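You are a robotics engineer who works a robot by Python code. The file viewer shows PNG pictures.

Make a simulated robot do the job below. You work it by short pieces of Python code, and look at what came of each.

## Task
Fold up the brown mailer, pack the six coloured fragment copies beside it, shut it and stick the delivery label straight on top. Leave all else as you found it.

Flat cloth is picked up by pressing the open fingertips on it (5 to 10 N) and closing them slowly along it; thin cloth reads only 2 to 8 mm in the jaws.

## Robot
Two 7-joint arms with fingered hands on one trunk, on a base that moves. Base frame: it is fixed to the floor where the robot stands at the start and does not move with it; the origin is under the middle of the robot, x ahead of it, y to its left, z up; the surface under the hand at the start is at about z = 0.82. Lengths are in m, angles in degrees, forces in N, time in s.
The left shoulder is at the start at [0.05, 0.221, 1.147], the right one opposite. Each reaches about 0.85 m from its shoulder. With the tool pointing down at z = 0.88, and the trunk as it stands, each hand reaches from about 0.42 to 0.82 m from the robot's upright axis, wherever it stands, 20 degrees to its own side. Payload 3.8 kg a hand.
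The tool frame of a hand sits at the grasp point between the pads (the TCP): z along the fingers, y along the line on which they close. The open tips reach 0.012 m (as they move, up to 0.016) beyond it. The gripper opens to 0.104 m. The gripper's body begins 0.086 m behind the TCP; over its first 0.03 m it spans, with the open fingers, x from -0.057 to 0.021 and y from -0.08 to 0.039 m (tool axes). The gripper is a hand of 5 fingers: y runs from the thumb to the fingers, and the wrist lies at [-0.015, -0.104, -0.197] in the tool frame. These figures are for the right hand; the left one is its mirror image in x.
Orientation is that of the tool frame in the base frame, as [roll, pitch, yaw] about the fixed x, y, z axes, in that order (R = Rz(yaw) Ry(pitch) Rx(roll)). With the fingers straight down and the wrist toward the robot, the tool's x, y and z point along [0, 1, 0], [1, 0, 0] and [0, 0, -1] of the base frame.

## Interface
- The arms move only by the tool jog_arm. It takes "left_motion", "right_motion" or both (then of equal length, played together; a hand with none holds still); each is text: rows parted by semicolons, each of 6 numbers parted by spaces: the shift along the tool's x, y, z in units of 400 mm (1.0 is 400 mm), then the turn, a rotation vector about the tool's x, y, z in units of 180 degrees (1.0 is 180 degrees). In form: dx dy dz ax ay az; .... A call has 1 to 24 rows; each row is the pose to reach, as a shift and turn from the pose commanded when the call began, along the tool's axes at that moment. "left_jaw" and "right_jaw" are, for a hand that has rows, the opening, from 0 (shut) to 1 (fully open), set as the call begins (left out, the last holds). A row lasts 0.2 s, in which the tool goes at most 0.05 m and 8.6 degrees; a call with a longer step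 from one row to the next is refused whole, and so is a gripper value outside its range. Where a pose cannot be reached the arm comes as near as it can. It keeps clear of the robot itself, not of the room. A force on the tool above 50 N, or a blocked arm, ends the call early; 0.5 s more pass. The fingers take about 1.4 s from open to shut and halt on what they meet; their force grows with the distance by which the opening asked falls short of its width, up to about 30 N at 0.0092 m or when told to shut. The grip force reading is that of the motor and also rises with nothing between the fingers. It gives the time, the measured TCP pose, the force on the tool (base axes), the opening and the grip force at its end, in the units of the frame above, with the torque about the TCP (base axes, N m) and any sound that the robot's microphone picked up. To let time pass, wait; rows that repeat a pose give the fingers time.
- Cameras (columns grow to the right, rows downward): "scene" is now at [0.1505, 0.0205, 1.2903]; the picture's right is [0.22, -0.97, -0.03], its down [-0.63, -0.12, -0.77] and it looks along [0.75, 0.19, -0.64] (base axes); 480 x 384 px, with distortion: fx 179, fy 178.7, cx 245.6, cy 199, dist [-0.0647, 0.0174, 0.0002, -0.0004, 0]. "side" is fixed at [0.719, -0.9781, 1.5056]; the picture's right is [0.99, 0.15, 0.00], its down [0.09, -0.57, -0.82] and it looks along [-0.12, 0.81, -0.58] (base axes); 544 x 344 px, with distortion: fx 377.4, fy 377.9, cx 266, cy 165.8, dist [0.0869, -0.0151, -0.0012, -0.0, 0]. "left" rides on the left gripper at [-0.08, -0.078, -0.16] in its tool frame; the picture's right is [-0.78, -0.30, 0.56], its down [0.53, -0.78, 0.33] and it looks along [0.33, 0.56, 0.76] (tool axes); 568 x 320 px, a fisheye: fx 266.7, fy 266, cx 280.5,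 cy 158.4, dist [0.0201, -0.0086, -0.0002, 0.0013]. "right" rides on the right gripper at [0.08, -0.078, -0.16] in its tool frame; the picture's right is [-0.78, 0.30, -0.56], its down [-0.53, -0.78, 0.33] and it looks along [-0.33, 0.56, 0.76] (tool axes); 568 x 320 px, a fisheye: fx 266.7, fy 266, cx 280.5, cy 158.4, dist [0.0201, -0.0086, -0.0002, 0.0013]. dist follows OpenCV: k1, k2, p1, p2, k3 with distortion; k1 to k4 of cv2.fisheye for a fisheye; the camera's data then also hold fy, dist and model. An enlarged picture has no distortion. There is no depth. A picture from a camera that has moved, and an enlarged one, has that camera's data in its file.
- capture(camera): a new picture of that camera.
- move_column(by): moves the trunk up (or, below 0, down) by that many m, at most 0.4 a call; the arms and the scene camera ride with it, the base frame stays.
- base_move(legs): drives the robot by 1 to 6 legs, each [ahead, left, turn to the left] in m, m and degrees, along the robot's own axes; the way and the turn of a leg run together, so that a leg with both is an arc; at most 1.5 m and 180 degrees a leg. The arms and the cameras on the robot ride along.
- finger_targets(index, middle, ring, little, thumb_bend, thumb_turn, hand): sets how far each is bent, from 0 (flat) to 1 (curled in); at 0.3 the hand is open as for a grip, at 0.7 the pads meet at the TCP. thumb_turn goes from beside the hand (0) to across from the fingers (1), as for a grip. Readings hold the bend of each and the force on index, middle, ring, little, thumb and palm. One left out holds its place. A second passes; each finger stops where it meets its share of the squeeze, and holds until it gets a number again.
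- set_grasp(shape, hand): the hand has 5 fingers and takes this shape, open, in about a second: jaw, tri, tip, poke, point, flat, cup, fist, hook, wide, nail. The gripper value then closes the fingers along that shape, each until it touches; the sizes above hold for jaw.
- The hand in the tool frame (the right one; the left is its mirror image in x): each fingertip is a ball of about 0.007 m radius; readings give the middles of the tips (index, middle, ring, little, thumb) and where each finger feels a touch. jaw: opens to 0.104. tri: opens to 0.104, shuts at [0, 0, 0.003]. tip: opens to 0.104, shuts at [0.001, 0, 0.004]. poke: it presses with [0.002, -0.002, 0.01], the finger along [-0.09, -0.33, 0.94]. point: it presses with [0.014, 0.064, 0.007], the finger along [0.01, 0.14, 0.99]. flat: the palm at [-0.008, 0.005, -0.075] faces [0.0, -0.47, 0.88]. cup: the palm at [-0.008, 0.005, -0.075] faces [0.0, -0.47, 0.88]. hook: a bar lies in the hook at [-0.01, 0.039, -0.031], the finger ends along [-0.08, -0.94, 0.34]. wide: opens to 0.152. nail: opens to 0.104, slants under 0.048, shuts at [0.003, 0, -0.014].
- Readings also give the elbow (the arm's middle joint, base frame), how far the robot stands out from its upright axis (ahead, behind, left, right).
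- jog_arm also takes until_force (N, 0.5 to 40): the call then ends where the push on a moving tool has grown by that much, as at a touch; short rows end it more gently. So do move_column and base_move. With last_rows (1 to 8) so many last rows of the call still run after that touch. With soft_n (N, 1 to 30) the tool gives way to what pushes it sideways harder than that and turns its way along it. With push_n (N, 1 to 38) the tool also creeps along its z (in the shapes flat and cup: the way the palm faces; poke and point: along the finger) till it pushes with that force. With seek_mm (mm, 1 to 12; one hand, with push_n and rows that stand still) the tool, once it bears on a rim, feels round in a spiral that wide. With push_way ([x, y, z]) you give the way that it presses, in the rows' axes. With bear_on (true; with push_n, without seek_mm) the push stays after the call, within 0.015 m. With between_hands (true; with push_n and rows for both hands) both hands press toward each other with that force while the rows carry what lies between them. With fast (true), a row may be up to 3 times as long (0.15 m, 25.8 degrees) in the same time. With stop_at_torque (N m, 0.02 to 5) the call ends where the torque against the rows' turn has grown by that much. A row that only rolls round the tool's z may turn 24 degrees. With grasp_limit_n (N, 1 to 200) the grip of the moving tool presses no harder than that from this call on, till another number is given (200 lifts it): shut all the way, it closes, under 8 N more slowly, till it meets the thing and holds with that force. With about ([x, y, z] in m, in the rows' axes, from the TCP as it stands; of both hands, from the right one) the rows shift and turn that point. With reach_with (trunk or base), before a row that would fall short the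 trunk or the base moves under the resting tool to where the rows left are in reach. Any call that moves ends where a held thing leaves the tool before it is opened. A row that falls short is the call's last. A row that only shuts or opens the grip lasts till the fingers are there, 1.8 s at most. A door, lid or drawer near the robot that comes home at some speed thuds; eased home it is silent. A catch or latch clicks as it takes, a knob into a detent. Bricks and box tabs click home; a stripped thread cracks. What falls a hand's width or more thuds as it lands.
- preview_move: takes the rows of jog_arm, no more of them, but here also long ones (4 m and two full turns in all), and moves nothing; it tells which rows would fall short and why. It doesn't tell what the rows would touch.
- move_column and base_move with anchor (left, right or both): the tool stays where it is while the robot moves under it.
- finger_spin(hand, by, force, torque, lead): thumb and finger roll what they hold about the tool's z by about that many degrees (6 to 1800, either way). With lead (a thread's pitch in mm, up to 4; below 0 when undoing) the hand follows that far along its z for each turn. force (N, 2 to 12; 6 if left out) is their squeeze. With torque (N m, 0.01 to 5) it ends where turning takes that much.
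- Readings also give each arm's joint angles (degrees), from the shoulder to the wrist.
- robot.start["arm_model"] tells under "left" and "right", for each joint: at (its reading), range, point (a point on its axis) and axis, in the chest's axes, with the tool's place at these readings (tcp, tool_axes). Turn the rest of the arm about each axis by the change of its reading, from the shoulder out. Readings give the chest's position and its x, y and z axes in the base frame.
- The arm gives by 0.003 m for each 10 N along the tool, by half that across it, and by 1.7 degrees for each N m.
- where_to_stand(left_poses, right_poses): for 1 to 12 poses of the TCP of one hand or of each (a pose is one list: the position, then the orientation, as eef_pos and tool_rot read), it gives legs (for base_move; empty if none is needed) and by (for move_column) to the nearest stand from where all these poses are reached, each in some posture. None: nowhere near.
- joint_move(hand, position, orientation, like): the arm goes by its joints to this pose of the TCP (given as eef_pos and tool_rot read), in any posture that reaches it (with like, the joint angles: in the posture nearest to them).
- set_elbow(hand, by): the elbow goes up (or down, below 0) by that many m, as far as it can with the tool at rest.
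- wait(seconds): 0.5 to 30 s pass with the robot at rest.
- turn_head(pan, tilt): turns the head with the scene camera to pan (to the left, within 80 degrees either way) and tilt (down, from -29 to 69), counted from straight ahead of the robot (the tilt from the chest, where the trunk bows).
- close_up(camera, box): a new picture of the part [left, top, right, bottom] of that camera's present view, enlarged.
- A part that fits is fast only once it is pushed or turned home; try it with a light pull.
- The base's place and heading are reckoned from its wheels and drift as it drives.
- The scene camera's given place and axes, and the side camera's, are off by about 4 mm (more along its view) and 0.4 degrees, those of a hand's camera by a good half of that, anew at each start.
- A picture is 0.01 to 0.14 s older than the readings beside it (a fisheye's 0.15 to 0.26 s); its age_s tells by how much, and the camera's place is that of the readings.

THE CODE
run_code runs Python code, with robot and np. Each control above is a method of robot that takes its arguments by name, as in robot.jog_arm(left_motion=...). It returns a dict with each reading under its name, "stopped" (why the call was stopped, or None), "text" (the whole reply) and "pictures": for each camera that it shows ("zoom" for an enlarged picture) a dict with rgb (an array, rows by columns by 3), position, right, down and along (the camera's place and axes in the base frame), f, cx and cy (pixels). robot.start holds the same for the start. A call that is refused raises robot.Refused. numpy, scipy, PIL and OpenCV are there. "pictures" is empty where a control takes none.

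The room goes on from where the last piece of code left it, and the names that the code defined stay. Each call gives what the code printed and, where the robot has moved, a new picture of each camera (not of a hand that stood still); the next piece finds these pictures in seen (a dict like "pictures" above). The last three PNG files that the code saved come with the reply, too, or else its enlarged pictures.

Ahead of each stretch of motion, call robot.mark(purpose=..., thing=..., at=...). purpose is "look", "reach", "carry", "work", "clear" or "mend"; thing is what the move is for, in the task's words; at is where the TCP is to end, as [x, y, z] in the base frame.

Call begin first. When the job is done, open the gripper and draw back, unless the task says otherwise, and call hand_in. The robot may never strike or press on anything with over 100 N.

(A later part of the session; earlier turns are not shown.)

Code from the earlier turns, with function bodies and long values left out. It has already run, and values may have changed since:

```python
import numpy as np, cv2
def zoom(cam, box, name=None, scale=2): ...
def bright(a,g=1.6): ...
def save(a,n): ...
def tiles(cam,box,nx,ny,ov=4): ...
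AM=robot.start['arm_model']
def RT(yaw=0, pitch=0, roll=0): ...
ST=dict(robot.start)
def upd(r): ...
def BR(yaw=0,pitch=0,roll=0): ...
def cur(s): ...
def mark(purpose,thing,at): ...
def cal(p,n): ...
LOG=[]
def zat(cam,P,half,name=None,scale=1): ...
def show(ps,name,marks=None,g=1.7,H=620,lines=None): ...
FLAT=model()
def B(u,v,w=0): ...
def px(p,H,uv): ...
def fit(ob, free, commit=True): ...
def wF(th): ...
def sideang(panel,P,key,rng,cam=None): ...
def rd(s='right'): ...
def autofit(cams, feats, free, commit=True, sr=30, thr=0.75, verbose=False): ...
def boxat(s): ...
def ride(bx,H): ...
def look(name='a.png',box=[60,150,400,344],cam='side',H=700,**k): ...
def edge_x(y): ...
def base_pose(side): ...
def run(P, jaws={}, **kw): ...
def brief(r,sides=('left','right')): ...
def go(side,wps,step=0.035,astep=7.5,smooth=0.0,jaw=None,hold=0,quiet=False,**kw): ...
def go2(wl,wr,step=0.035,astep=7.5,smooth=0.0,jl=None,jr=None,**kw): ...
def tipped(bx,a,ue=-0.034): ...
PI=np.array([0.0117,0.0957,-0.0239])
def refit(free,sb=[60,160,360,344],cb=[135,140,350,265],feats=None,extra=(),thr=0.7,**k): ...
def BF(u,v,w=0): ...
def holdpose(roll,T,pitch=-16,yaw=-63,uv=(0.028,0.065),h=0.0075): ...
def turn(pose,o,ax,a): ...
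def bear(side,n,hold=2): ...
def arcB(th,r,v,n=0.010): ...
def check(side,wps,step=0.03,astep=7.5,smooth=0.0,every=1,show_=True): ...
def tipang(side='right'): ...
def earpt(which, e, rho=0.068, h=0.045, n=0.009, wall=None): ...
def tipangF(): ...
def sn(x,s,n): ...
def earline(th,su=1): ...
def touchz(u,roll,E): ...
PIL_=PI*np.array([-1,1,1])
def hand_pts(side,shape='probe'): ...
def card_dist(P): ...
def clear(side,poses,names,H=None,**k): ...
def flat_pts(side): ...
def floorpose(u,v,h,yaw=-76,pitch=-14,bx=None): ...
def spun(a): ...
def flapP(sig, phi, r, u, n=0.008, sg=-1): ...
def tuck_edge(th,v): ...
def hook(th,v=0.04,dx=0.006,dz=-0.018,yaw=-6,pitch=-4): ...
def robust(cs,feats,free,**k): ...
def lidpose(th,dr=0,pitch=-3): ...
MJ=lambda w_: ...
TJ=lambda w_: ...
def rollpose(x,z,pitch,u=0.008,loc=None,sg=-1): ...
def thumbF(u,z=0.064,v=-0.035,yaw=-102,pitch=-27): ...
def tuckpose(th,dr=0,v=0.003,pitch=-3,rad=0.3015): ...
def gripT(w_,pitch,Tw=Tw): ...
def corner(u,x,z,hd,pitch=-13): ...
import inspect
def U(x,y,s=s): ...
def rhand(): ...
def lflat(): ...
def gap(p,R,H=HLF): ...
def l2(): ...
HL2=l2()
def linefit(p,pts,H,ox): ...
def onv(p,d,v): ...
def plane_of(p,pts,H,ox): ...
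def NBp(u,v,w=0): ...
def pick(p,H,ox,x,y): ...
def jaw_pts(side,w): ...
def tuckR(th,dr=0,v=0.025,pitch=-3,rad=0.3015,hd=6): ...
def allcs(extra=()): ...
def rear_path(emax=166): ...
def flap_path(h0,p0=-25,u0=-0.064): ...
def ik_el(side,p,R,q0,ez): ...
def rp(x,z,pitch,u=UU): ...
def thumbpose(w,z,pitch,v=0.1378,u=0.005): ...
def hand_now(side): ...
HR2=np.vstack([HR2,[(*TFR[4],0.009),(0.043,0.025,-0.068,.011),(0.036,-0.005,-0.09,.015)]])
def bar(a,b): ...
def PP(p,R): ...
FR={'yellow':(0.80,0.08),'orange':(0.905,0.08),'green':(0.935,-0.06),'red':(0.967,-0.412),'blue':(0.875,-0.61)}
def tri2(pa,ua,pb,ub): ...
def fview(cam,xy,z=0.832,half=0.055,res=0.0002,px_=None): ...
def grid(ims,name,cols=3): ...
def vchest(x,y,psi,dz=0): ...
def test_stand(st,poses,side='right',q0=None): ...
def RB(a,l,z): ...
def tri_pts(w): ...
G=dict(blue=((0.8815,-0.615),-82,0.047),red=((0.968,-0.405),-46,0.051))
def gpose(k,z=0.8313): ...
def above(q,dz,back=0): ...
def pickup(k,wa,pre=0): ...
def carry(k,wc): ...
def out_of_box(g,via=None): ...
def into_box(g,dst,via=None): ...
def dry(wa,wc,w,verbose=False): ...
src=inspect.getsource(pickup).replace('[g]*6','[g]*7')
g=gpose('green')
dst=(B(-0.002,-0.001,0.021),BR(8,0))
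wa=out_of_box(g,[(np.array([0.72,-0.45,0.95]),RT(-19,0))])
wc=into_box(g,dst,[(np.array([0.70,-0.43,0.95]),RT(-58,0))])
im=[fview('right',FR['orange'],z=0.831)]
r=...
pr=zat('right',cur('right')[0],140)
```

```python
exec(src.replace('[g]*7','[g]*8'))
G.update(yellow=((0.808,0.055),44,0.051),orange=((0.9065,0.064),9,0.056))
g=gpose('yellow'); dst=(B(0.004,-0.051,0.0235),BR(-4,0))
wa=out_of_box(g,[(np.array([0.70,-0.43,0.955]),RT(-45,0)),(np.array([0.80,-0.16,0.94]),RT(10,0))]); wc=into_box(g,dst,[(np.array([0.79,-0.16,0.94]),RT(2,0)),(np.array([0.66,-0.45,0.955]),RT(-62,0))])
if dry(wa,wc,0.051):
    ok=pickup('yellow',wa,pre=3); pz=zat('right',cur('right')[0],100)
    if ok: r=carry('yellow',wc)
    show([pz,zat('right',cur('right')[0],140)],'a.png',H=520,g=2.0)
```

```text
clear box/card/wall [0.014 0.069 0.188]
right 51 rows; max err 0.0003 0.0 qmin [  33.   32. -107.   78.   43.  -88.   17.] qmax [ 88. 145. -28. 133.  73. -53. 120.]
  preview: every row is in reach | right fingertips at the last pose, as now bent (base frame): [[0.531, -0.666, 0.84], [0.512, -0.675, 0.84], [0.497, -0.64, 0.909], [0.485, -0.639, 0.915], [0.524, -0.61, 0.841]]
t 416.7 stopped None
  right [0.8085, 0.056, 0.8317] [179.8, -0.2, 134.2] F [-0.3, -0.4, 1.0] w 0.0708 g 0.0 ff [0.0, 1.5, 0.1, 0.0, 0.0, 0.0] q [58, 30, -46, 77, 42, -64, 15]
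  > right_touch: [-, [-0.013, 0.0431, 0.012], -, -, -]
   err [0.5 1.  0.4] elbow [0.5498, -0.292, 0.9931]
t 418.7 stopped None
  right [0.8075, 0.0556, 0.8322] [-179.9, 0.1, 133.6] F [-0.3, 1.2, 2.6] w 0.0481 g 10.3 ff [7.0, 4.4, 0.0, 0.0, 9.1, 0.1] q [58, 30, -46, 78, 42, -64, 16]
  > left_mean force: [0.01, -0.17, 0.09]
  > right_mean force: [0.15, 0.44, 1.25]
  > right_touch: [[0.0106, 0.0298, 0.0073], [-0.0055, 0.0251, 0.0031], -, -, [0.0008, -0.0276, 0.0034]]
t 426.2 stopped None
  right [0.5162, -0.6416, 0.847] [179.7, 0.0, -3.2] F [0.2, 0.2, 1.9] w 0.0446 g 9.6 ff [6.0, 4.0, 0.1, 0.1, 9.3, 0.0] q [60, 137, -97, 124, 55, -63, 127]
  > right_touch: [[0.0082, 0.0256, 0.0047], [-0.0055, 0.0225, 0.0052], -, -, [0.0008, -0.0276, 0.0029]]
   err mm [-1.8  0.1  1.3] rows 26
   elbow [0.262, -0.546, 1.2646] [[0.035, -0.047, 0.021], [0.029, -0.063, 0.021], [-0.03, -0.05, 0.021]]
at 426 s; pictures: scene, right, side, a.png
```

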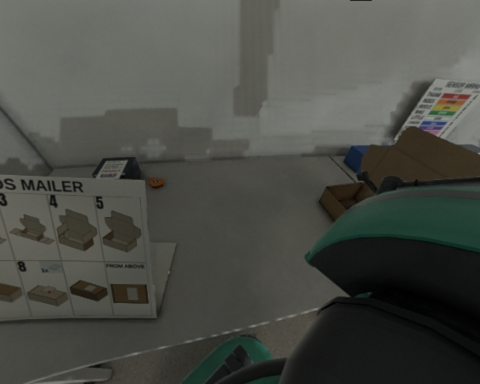

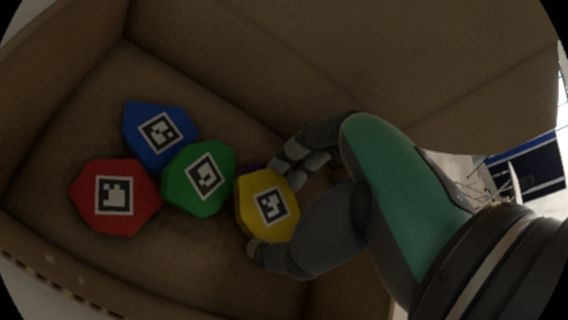

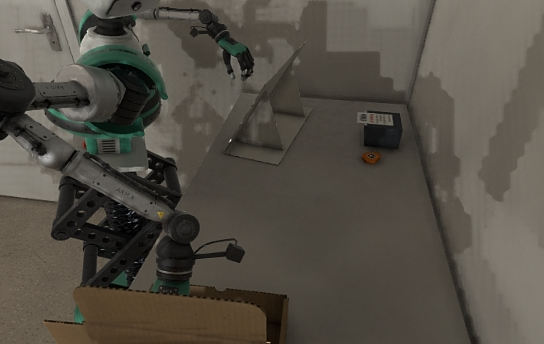

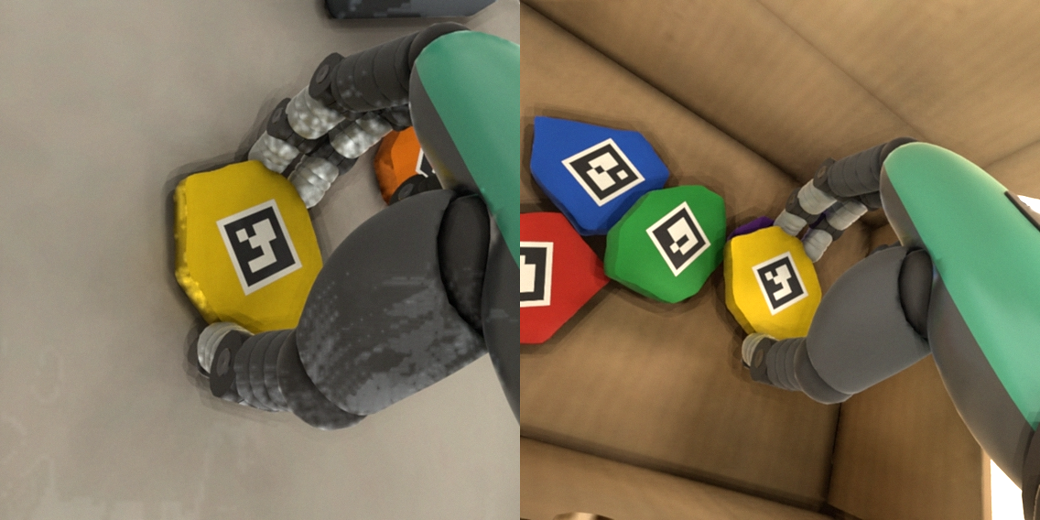

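```python
import inspect, linecache
import dis
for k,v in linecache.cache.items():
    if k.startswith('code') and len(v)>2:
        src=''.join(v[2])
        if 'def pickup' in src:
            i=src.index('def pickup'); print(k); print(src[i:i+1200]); 
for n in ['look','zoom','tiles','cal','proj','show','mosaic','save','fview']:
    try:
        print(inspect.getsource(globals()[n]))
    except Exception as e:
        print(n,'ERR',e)
print(FLAT)
a=robot.capture(camera='right')['pictures']['right']; s=robot.capture(camera='side')['pictures']['side']
from PIL import Image
Image.fromarray(np.vstack([cv2.resize(a['rgb'],(1136,640)),cv2.resize(s['rgb'],(1136,718))])).save('a.png')
```

```text
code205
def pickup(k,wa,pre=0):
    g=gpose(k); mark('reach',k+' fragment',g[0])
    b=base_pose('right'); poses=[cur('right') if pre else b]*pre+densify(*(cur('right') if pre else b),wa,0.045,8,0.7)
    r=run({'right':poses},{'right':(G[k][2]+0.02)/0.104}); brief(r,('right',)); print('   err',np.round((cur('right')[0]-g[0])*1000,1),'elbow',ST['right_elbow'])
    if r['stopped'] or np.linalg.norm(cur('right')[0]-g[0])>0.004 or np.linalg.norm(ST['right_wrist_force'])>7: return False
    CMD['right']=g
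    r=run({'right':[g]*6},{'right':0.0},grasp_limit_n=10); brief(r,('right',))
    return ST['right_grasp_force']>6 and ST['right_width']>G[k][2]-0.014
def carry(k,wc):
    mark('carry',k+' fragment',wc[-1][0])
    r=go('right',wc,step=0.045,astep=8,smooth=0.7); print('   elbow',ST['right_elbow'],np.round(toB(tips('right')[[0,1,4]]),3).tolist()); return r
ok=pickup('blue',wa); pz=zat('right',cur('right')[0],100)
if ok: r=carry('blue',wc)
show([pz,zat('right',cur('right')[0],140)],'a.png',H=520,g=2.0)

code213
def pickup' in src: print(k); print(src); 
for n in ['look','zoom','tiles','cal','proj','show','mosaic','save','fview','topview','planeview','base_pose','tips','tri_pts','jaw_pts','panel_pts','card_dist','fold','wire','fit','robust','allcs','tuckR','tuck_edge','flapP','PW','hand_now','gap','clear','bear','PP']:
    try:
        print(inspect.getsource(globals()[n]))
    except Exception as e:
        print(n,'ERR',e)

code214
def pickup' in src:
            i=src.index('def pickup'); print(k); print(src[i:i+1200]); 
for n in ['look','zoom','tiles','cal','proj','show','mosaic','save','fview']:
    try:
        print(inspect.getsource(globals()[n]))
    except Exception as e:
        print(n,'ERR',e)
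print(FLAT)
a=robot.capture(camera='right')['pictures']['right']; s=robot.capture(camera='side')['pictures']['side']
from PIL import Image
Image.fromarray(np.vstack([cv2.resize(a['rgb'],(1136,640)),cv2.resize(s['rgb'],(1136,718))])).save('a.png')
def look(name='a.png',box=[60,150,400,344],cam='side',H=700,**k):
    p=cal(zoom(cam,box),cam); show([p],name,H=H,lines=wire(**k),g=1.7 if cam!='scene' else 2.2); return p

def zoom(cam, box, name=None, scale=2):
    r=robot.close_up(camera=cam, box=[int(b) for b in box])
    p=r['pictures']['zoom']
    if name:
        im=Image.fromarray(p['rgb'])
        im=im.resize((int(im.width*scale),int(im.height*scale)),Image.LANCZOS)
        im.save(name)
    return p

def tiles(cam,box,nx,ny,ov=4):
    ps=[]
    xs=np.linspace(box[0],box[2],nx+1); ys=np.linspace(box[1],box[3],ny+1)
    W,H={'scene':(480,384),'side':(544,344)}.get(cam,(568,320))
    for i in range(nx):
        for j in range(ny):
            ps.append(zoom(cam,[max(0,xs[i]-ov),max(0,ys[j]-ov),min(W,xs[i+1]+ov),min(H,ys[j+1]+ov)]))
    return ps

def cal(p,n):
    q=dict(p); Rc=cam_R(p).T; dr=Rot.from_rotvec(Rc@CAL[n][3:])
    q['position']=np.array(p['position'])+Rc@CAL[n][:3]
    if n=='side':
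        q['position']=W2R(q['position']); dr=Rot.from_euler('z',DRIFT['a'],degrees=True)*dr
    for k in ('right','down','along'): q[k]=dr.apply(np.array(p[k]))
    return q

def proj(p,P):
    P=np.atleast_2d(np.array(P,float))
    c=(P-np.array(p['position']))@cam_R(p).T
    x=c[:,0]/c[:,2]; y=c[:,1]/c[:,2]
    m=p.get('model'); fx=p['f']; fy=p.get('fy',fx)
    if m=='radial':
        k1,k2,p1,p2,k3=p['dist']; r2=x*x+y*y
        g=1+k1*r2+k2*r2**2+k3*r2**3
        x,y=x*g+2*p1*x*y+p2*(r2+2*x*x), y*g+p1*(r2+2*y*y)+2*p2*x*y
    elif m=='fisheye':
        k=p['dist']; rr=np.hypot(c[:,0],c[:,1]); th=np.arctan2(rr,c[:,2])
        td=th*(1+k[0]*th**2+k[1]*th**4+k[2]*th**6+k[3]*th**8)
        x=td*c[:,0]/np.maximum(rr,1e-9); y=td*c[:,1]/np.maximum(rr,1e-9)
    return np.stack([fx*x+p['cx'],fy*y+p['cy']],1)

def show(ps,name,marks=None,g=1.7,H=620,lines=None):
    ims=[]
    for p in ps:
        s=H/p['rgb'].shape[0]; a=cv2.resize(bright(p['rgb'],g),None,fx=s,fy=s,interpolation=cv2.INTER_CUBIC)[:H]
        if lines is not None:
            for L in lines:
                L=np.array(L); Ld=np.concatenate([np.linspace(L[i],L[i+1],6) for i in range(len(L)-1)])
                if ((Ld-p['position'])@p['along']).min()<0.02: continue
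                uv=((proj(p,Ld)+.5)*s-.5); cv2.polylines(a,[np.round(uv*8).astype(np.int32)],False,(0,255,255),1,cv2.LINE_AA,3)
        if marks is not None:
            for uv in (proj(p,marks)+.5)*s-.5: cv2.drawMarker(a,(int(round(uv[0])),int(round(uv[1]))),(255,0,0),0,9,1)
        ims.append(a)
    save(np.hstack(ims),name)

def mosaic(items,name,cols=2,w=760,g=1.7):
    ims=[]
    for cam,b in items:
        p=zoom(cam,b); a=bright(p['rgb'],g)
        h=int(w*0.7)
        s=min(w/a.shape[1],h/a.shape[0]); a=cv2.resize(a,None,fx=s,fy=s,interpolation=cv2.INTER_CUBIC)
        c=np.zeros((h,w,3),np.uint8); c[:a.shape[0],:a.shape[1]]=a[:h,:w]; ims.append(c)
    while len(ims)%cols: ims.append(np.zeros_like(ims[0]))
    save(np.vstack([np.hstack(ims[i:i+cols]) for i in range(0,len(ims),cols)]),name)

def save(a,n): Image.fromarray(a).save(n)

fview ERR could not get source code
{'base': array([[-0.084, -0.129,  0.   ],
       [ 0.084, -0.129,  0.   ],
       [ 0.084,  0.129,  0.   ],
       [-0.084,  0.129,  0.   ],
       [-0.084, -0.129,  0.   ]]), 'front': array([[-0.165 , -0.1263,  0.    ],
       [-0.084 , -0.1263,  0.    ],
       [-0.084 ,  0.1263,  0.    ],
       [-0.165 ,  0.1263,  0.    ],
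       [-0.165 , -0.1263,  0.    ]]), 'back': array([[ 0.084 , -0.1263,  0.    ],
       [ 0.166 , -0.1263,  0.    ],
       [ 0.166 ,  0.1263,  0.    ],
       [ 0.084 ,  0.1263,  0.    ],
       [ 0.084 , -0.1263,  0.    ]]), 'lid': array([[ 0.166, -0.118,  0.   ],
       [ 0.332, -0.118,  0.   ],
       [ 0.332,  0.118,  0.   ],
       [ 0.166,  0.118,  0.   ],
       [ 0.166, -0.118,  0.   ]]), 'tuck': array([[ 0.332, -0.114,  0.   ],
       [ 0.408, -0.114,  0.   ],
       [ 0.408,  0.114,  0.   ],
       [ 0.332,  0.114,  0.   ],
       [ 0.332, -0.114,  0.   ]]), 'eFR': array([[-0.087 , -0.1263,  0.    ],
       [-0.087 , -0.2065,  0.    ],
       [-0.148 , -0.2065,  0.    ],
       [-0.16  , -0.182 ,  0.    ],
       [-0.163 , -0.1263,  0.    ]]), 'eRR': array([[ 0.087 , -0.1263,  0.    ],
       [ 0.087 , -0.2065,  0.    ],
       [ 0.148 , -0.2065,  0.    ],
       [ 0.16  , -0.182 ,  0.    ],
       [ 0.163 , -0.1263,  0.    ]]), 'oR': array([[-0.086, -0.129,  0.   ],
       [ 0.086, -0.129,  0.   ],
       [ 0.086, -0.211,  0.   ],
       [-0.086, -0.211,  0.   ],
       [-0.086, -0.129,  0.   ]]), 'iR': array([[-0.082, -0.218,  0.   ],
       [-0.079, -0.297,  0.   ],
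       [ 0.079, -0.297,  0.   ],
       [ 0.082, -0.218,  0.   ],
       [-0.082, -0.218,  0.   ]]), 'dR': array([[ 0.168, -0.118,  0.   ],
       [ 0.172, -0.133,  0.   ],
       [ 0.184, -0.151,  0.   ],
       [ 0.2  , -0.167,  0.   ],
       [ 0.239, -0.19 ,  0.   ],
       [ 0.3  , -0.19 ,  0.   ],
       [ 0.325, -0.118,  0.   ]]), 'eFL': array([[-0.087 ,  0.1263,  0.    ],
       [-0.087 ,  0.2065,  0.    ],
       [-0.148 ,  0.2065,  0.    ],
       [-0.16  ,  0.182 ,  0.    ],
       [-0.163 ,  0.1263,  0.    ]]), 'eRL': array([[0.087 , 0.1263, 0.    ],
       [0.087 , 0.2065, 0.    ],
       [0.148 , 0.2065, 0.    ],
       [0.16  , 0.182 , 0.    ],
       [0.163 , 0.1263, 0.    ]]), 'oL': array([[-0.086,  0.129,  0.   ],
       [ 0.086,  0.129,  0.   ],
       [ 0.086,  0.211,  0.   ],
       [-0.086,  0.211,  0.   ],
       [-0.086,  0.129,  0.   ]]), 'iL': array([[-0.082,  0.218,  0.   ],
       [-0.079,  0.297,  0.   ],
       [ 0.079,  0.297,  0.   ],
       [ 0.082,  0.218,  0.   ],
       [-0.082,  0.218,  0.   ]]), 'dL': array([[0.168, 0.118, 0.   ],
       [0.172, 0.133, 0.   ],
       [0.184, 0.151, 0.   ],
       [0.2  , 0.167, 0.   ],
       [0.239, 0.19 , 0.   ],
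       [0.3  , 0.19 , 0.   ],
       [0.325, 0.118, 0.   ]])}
at 426 s; pictures: a.png
```

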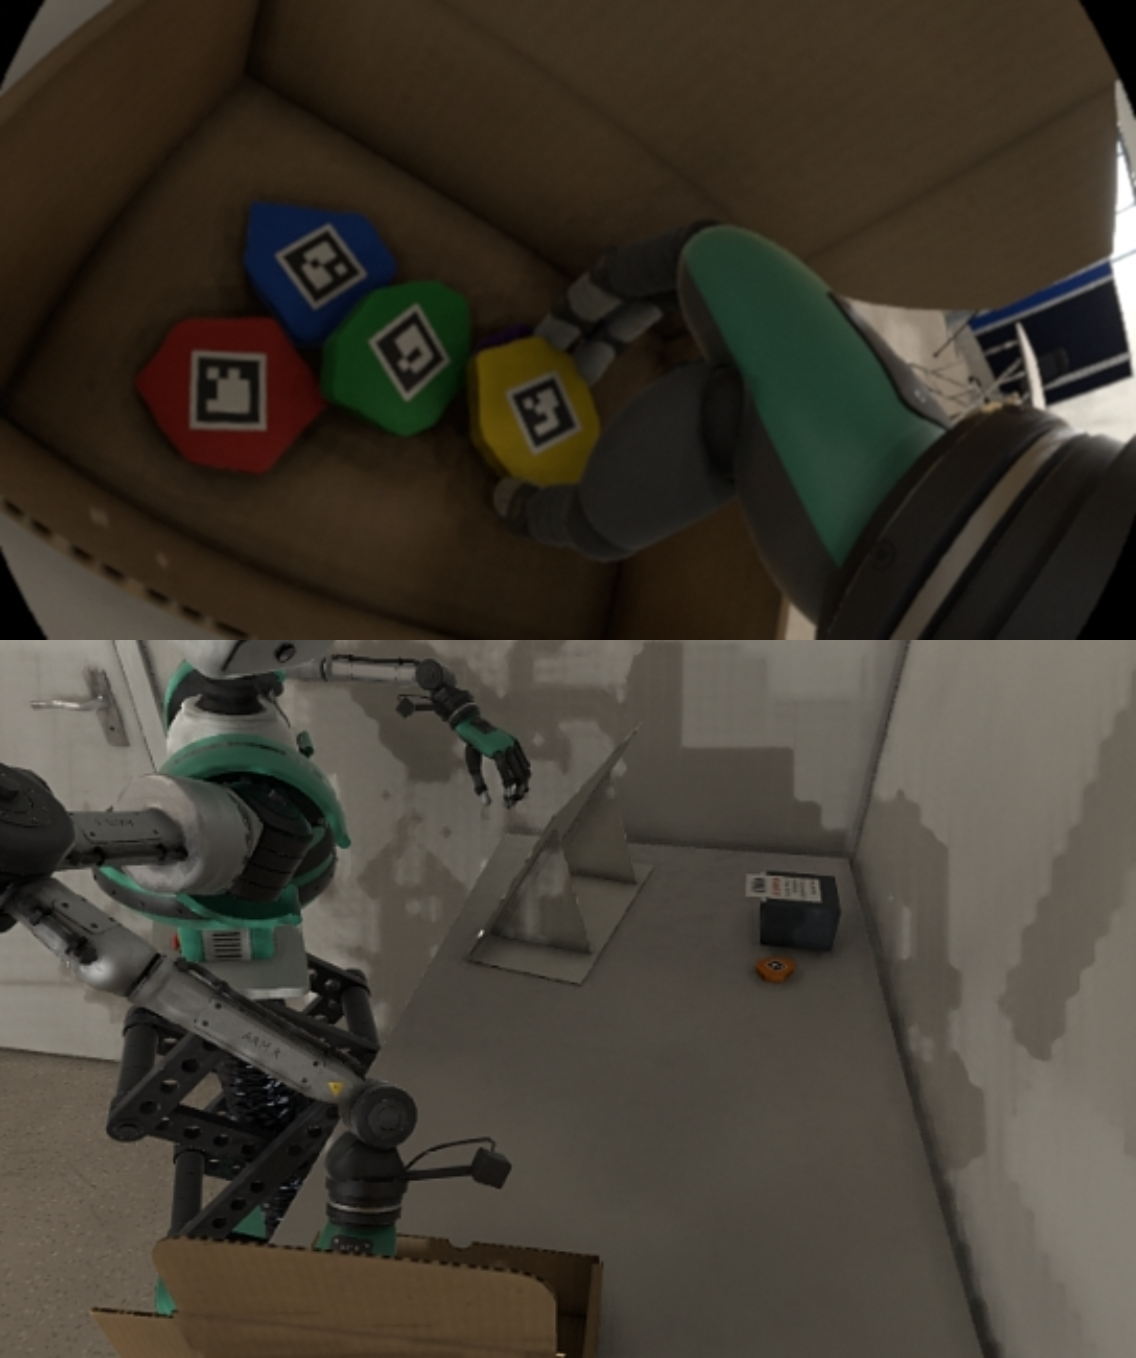

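```python
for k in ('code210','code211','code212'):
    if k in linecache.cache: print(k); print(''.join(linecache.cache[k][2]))
g=gpose('orange'); dst=(B(-0.005,0.055,0.027),BR(15))
via=[([0.70,-0.43,0.955],RT(-45,0)),([0.84,-0.16,0.94],RT(-5,0))]
wa=out_of_box(g,via); wc=into_box(g,dst,via[::-1])
print(dry(wa,wc,0.056))
p=cal(zoom('side',[340,100,410,170]),'side'); q=cal(zoom('scene',[20,60,200,220]),'scene')
show([p,q],'a.png',marks=[g[0],[0.9065,0.064,0.838]],H=560)
```

```text
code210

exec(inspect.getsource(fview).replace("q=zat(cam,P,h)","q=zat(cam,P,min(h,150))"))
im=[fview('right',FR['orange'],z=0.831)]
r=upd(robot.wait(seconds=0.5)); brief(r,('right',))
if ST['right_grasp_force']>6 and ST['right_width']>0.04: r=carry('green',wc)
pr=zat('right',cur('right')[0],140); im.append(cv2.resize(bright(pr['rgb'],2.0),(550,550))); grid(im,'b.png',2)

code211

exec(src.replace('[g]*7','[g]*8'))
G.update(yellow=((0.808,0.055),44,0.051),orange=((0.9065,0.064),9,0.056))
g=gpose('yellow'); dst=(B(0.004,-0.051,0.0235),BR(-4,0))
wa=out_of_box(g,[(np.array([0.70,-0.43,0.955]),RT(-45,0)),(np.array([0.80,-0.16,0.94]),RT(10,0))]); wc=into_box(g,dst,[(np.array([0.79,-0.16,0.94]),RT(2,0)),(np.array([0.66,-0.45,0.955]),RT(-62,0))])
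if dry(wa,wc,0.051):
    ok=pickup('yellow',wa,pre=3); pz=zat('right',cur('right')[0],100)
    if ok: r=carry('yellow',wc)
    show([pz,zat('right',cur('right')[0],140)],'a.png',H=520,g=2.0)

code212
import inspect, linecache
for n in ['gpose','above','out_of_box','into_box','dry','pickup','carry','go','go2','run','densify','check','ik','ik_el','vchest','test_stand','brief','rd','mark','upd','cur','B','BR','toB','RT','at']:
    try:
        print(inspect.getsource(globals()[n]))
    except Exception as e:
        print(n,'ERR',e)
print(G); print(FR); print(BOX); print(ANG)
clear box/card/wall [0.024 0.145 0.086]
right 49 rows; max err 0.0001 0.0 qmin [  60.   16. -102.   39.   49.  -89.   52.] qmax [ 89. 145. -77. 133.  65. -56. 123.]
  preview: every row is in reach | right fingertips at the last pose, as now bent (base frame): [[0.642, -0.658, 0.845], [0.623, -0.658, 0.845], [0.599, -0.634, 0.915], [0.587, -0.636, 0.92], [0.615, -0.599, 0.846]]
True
at 426 s; pictures: scene, side, a.png
```

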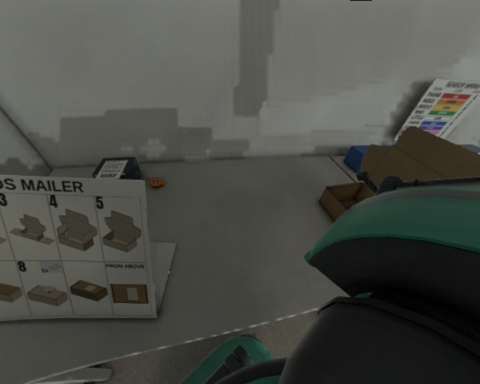

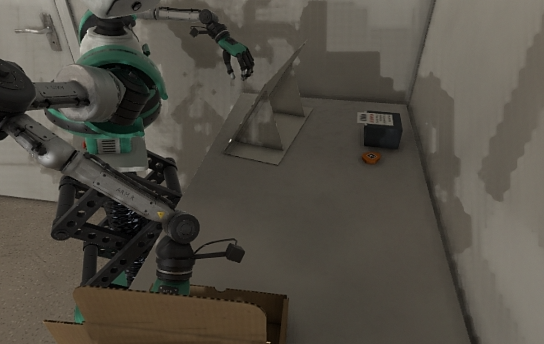

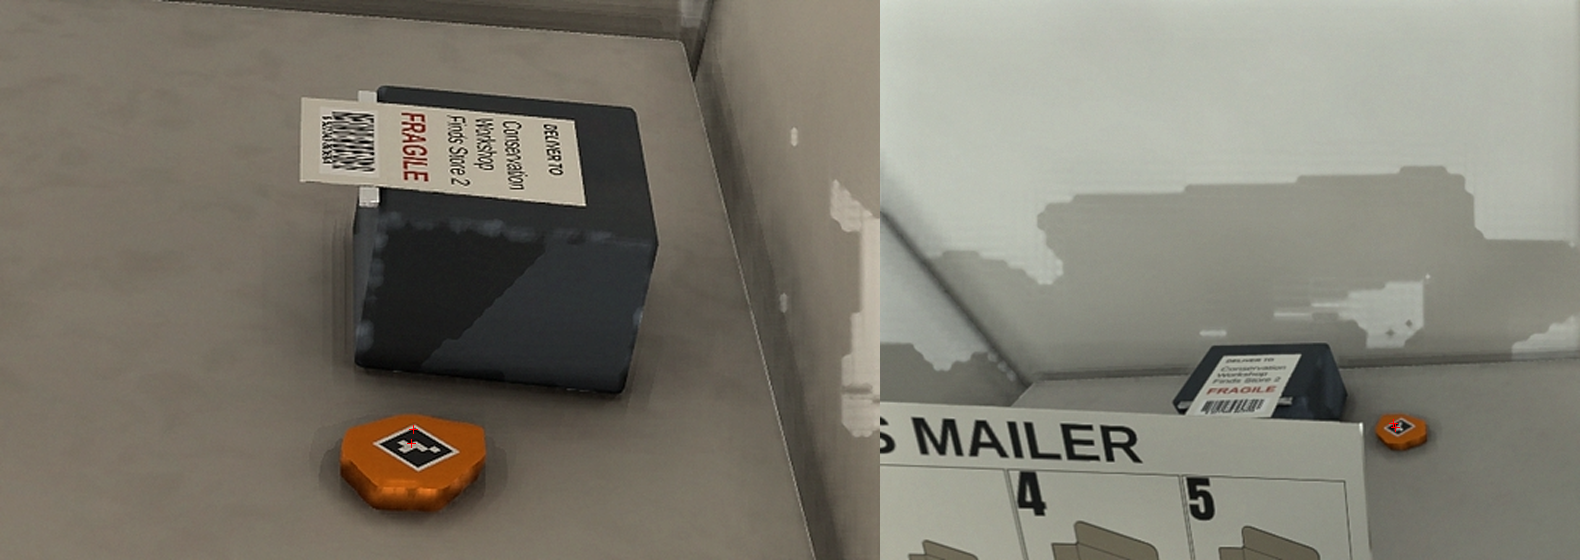

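```python
g=gpose('orange'); dst=(B(-0.007,0.061,0.025),BR(15))
wa=out_of_box(g,via); wc=into_box(g,dst,[(np.array([0.83,-0.16,0.94]),RT(-8,0)),(np.array([0.70,-0.45,0.955]),RT(-52,0))])
if dry(wa,wc,0.056):
    ok=pickup('orange',wa,pre=3); pz=zat('right',cur('right')[0],100)
    lab_right=robot.capture(camera='right')['pictures']['right']; lab_tiles=[cal(t,'right') for t in tiles('right',[0,0,300,240],2,2)]
    print(ok)
    if ok: r=carry('orange',wc)
    show([pz,zat('right',cur('right')[0],140)],'a.png',H=520,g=2.0)
    show([lab_right],'b.png',H=640)
```

```text
clear box/card/wall [0.023 0.14  0.086]
right 49 rows; max err 0.0001 0.0 qmin [  60.   16. -102.   39.   48.  -90.   52.] qmax [ 89. 145. -78. 133.  65. -56. 123.]
  preview: every row is in reach | right fingertips at the last pose, as now bent (base frame): [[0.648, -0.656, 0.843], [0.629, -0.656, 0.843], [0.605, -0.632, 0.913], [0.593, -0.634, 0.918], [0.621, -0.597, 0.844]]
t 434.0 stopped None
  right [0.9048, 0.0675, 0.8346] [179.4, -0.5, 99.2] F [-0.3, -0.3, -0.5] w 0.0759 g 0.0 ff [0.0, 0.0, 0.1, 0.0, 0.0, 0.0] q [75, 13, -58, 40, 30, -61, 46]
   err [-1.7  3.5  3.3] elbow [0.5643, -0.1925, 1.0531]
False
at 434 s; pictures: scene, right, side, a.png, b.png
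```

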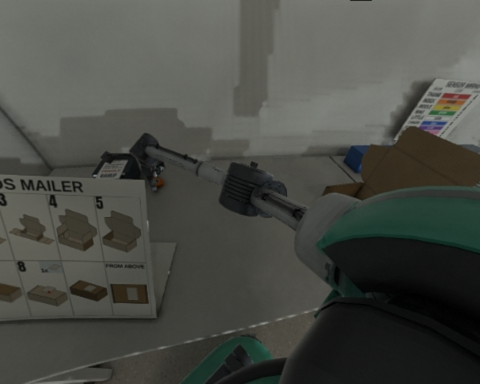

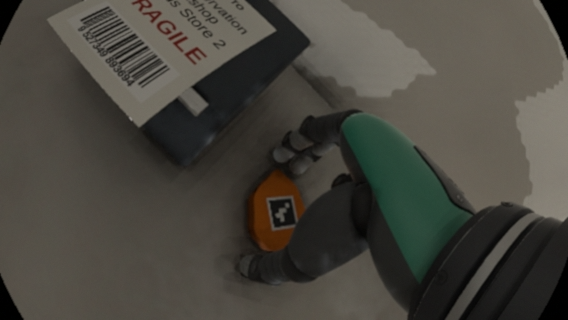

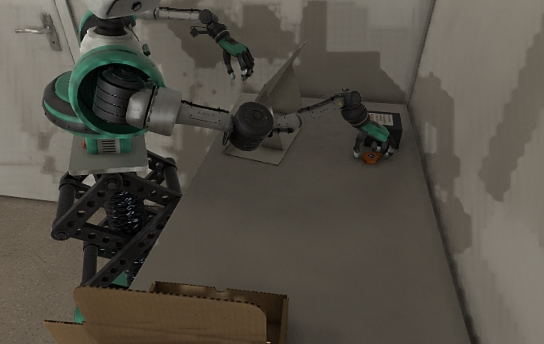

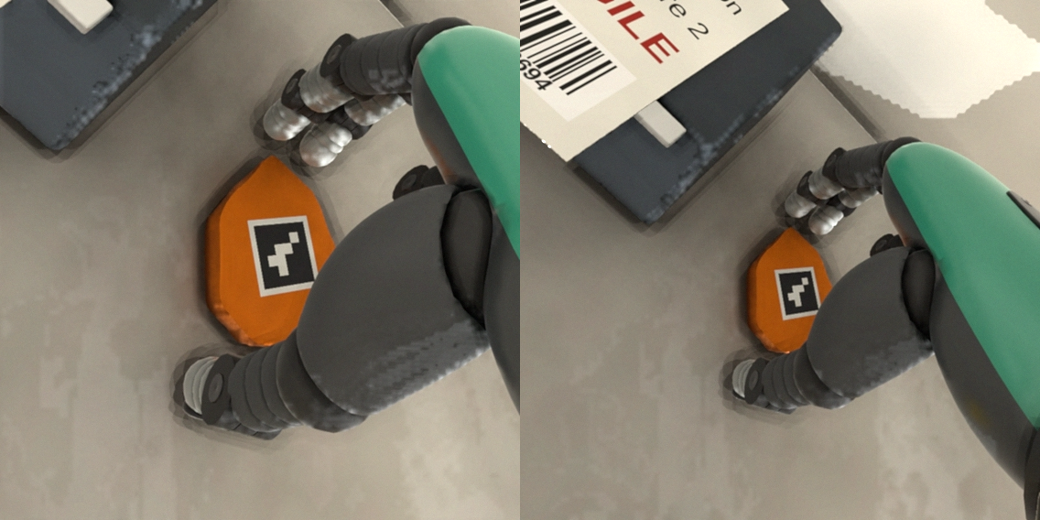

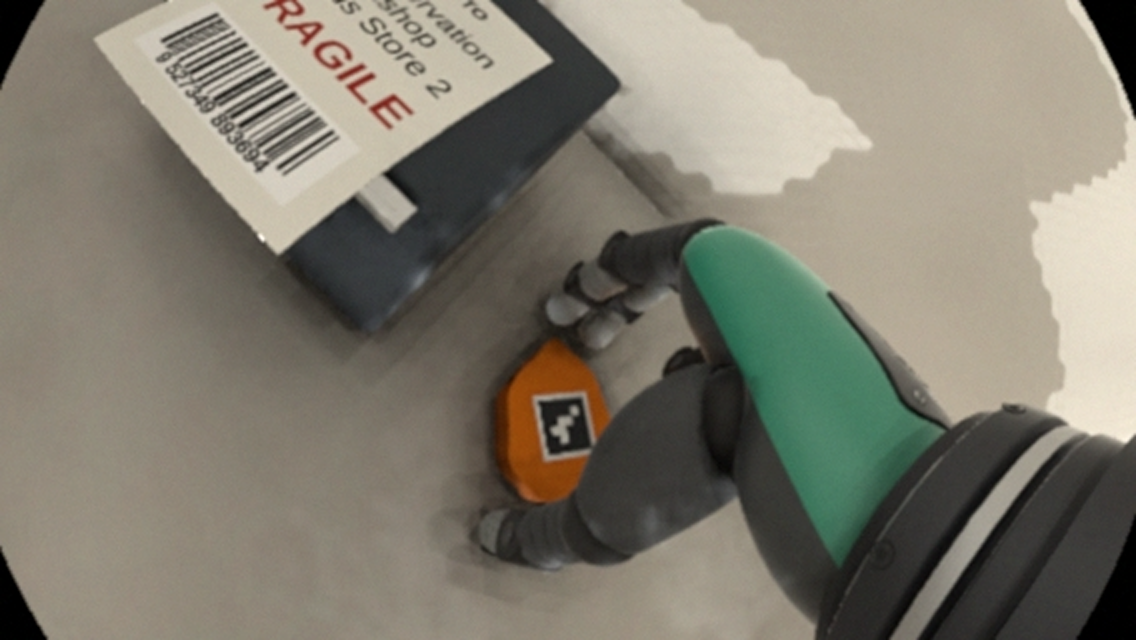

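```python
print(upd(robot.capture(camera='right')).get('right_eef_pos'))
g=(np.array([0.9055,0.066,0.8313]),RT(9,0))
mark('reach','orange fragment',g[0])
r=run({'right':[g]*8},{'right':0.0},grasp_limit_n=10); brief(r,('right',))
if ST['right_grasp_force']<6: r=upd(robot.wait(seconds=0.5)); brief(r,('right',))
pz=zat('right',cur('right')[0],100)
wc=into_box(g,dst,[(np.array([0.83,-0.16,0.94]),RT(-8,0)),(np.array([0.70,-0.45,0.955]),RT(-52,0))])
if ST['right_grasp_force']>6 and ST['right_width']>0.04: r=carry('orange',wc)
show([pz,zat('right',cur('right')[0],140)],'a.png',H=520,g=2.0)
```

```text
None
t 436.0 stopped None
  right [0.9064, 0.0652, 0.8315] [180.0, -0.1, 99.2] F [-1.8, -0.8, 3.4] w 0.0521 g 10.0 ff [3.1, 5.1, 0.1, 0.0, 5.2, 0.1] q [76, 13, -57, 39, 31, -61, 45]
  > left_mean force: [0.12, -0.19, 0.16]
  > right_mean force: [0.52, 0.33, 2.62]
  > right_touch: [[0.0104, 0.0291, 0.0065], [-0.0098, 0.0249, 0.0071], -, -, [-0.0018, -0.0307, 0.0039]]
t 441.3 stopped None
  right [0.6311, -0.6297, 0.8497] [-179.8, 0.5, 16.2] F [-0.7, -0.4, 0.5] w 0.0484 g 9.7 ff [4.4, 4.8, 0.0, 0.0, 8.7, 0.0] q [52, 125, -85, 112, 58, -56, 112]
  > right_touch: [[0.009, 0.0257, 0.0038], [-0.0082, 0.0236, 0.0036], -, -, [-0.0021, -0.0315, 0.0036]]
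   err mm [ 1.3 -1.4  2.5] rows 24
   elbow [0.3322, -0.5493, 1.2546] [[0.021, 0.078, 0.023], [0.023, 0.061, 0.023], [-0.041, 0.054, 0.024]]
at 441 s; pictures: scene, right, side, a.png
```

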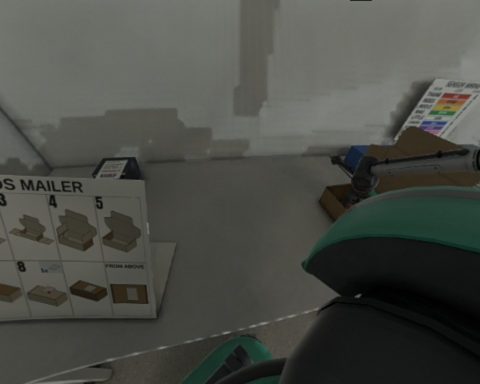

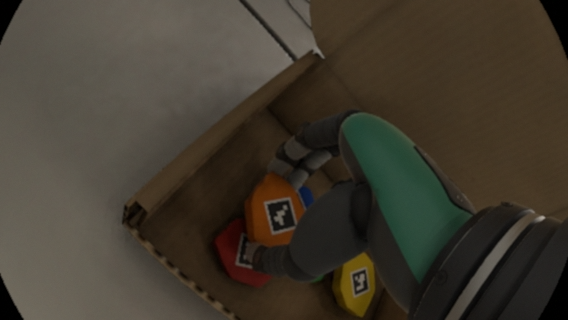

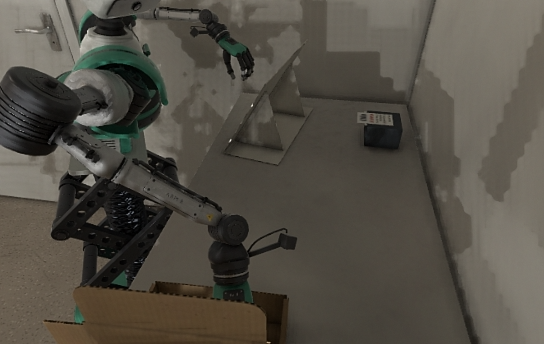

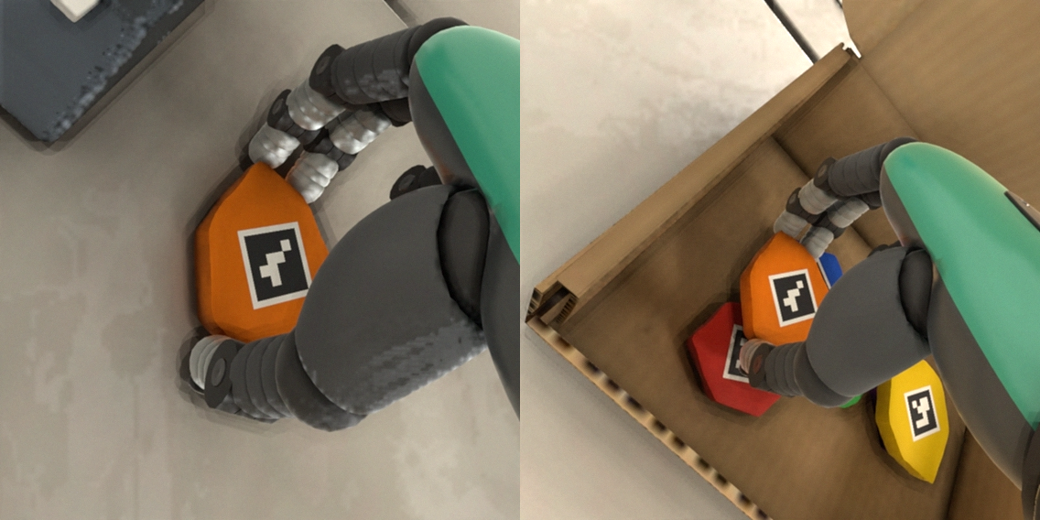

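```python
ps=tiles('scene',[0,170,165,325],2,2)
ims=[cv2.resize(bright(p['rgb'],2.2),(640,600),interpolation=cv2.INTER_CUBIC) for p in ps]
save(np.vstack([np.hstack([ims[0],ims[2]]),np.hstack([ims[1],ims[3]])]),'a.png')
import os; print(sorted(os.listdir('.'))[:80])
print({k:v for k,v in ST.items() if k.startswith(('base','chest','left_e','left_t','left_j','trunk','col'))})
print(AM['right']['range'],AM['left']['range'])
print(PI,PIL_,MJ,TJ,HL2.shape,HR2.shape)
```

```text
['.link', '.mark', '.new', '.shown', 'a.png', 'b.png', 'c.png', 'd.png', 'm.png', 'now.json', 'pics', 'printed.txt', 'z.png']
{'left_eef_pos': [0.4321, 0.3044, 0.9707], 'left_tool_rot': [169.9, 0.2, 61.7], 'left_joint angles': [108.4, 91.8, -100.5, 124.4, 112.3, -47.5, -31.3], 'left_elbow': [-0.0104, 0.3859, 1.1469], 'trunk travel left (down, up)': [-0.226, 0.231], 'chest position': [0.1673, -0.098, 1.1529], 'chest axes': [[0.8837, 0.4467, -0.1398], [-0.4511, 0.8925, 0.0002], [0.1249, 0.0629, 0.9902]], 'left_touch': [[-0.0059, 0.0143, 0.0021], [0.0101, 0.0127, 0.0025], [0.0263, 0.0111, -0.0033], None, [0.0, 0.0042, 0.0011]]}
[[-66.0, 170.0], [-23.0, 147.0], [-147.0, 147.0], [2.0, 144.0], [-164.0, 164.0], [-115.0, 115.0], [-172.0, 172.0]] [[-66.0, 170.0], [-23.0, 147.0], [-147.0, 147.0], [2.0, 144.0], [-164.0, 164.0], [-115.0, 115.0], [-172.0, 172.0]]
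[ 0.0117  0.0957 -0.0239] [-0.0117  0.0957 -0.0239] <function <lambda> at 0x7fc7a81a6ac0> <function <lambda> at 0x7fc7a81a6480> (20, 4) (20, 4)
at 441 s; pictures: a.png
```

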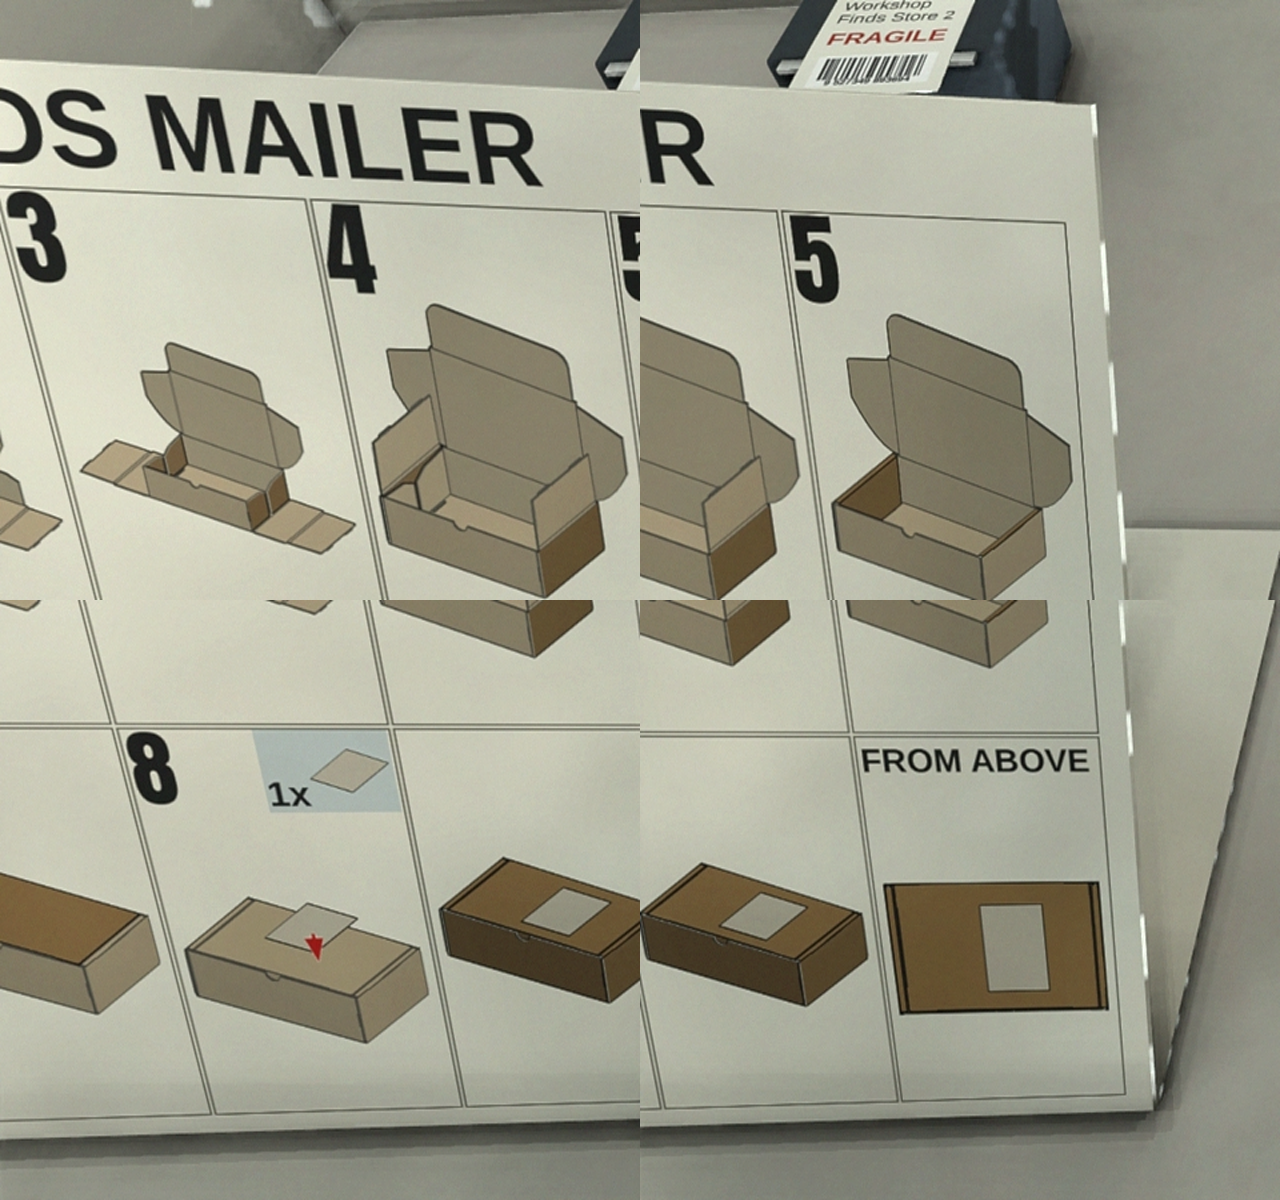

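```python
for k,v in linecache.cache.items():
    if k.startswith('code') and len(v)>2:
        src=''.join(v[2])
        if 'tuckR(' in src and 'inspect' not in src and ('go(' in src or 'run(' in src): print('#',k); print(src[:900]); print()
print(LOG[-1])
```

```text
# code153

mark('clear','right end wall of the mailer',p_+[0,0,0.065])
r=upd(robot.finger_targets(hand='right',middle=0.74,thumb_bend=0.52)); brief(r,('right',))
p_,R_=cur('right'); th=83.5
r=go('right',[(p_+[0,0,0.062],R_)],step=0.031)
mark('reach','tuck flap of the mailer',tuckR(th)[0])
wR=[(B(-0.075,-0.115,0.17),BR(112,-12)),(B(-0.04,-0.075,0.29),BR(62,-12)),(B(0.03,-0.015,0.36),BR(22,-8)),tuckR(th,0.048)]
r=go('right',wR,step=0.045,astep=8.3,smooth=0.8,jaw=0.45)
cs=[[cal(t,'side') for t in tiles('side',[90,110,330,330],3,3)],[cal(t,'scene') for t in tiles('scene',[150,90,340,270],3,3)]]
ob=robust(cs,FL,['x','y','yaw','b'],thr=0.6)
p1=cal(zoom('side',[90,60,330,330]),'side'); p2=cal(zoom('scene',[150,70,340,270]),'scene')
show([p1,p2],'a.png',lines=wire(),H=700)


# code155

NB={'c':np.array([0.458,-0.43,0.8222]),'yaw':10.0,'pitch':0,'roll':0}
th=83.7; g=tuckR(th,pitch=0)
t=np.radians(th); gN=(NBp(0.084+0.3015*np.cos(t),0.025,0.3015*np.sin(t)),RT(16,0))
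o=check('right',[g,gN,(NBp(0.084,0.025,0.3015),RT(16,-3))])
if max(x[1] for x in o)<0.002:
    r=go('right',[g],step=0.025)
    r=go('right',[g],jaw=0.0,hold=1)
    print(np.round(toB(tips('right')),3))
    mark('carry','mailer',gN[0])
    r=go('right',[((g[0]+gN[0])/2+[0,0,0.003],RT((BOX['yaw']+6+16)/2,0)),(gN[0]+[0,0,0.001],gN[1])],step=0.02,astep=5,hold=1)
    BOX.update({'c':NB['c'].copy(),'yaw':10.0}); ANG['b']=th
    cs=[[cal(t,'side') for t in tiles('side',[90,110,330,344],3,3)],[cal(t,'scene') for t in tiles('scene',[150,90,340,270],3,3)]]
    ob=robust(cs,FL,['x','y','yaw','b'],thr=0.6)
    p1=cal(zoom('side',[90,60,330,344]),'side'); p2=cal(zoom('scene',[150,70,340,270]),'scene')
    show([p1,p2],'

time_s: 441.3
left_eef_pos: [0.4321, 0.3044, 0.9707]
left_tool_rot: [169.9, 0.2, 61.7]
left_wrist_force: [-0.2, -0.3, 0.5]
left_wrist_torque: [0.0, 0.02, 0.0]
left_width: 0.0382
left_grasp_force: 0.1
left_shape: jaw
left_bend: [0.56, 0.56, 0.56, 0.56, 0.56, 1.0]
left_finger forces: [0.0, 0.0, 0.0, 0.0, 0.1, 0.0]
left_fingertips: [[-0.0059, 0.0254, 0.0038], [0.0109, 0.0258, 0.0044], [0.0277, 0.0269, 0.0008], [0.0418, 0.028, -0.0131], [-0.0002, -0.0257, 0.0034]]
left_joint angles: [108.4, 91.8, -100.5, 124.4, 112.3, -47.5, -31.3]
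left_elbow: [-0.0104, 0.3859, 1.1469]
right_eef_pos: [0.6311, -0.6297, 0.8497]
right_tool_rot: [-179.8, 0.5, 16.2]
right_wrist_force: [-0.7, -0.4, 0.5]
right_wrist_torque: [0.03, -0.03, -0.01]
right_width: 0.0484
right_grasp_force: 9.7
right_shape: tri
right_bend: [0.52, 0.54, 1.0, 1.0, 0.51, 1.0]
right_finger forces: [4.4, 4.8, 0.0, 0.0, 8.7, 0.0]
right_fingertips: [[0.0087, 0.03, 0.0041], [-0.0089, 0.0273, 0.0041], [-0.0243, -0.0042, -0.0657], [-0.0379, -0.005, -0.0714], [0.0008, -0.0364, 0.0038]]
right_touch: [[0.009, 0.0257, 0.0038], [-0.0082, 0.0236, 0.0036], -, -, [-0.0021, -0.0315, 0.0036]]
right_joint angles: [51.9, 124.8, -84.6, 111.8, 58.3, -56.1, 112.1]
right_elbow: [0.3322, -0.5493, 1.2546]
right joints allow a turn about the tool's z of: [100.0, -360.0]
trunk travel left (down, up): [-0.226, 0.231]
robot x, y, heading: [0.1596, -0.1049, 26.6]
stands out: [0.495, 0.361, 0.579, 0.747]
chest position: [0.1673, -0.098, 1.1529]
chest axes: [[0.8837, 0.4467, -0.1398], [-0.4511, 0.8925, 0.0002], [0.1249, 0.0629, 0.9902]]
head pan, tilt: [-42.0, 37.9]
at 441 s; pictures: none, as the robot has not moved
```

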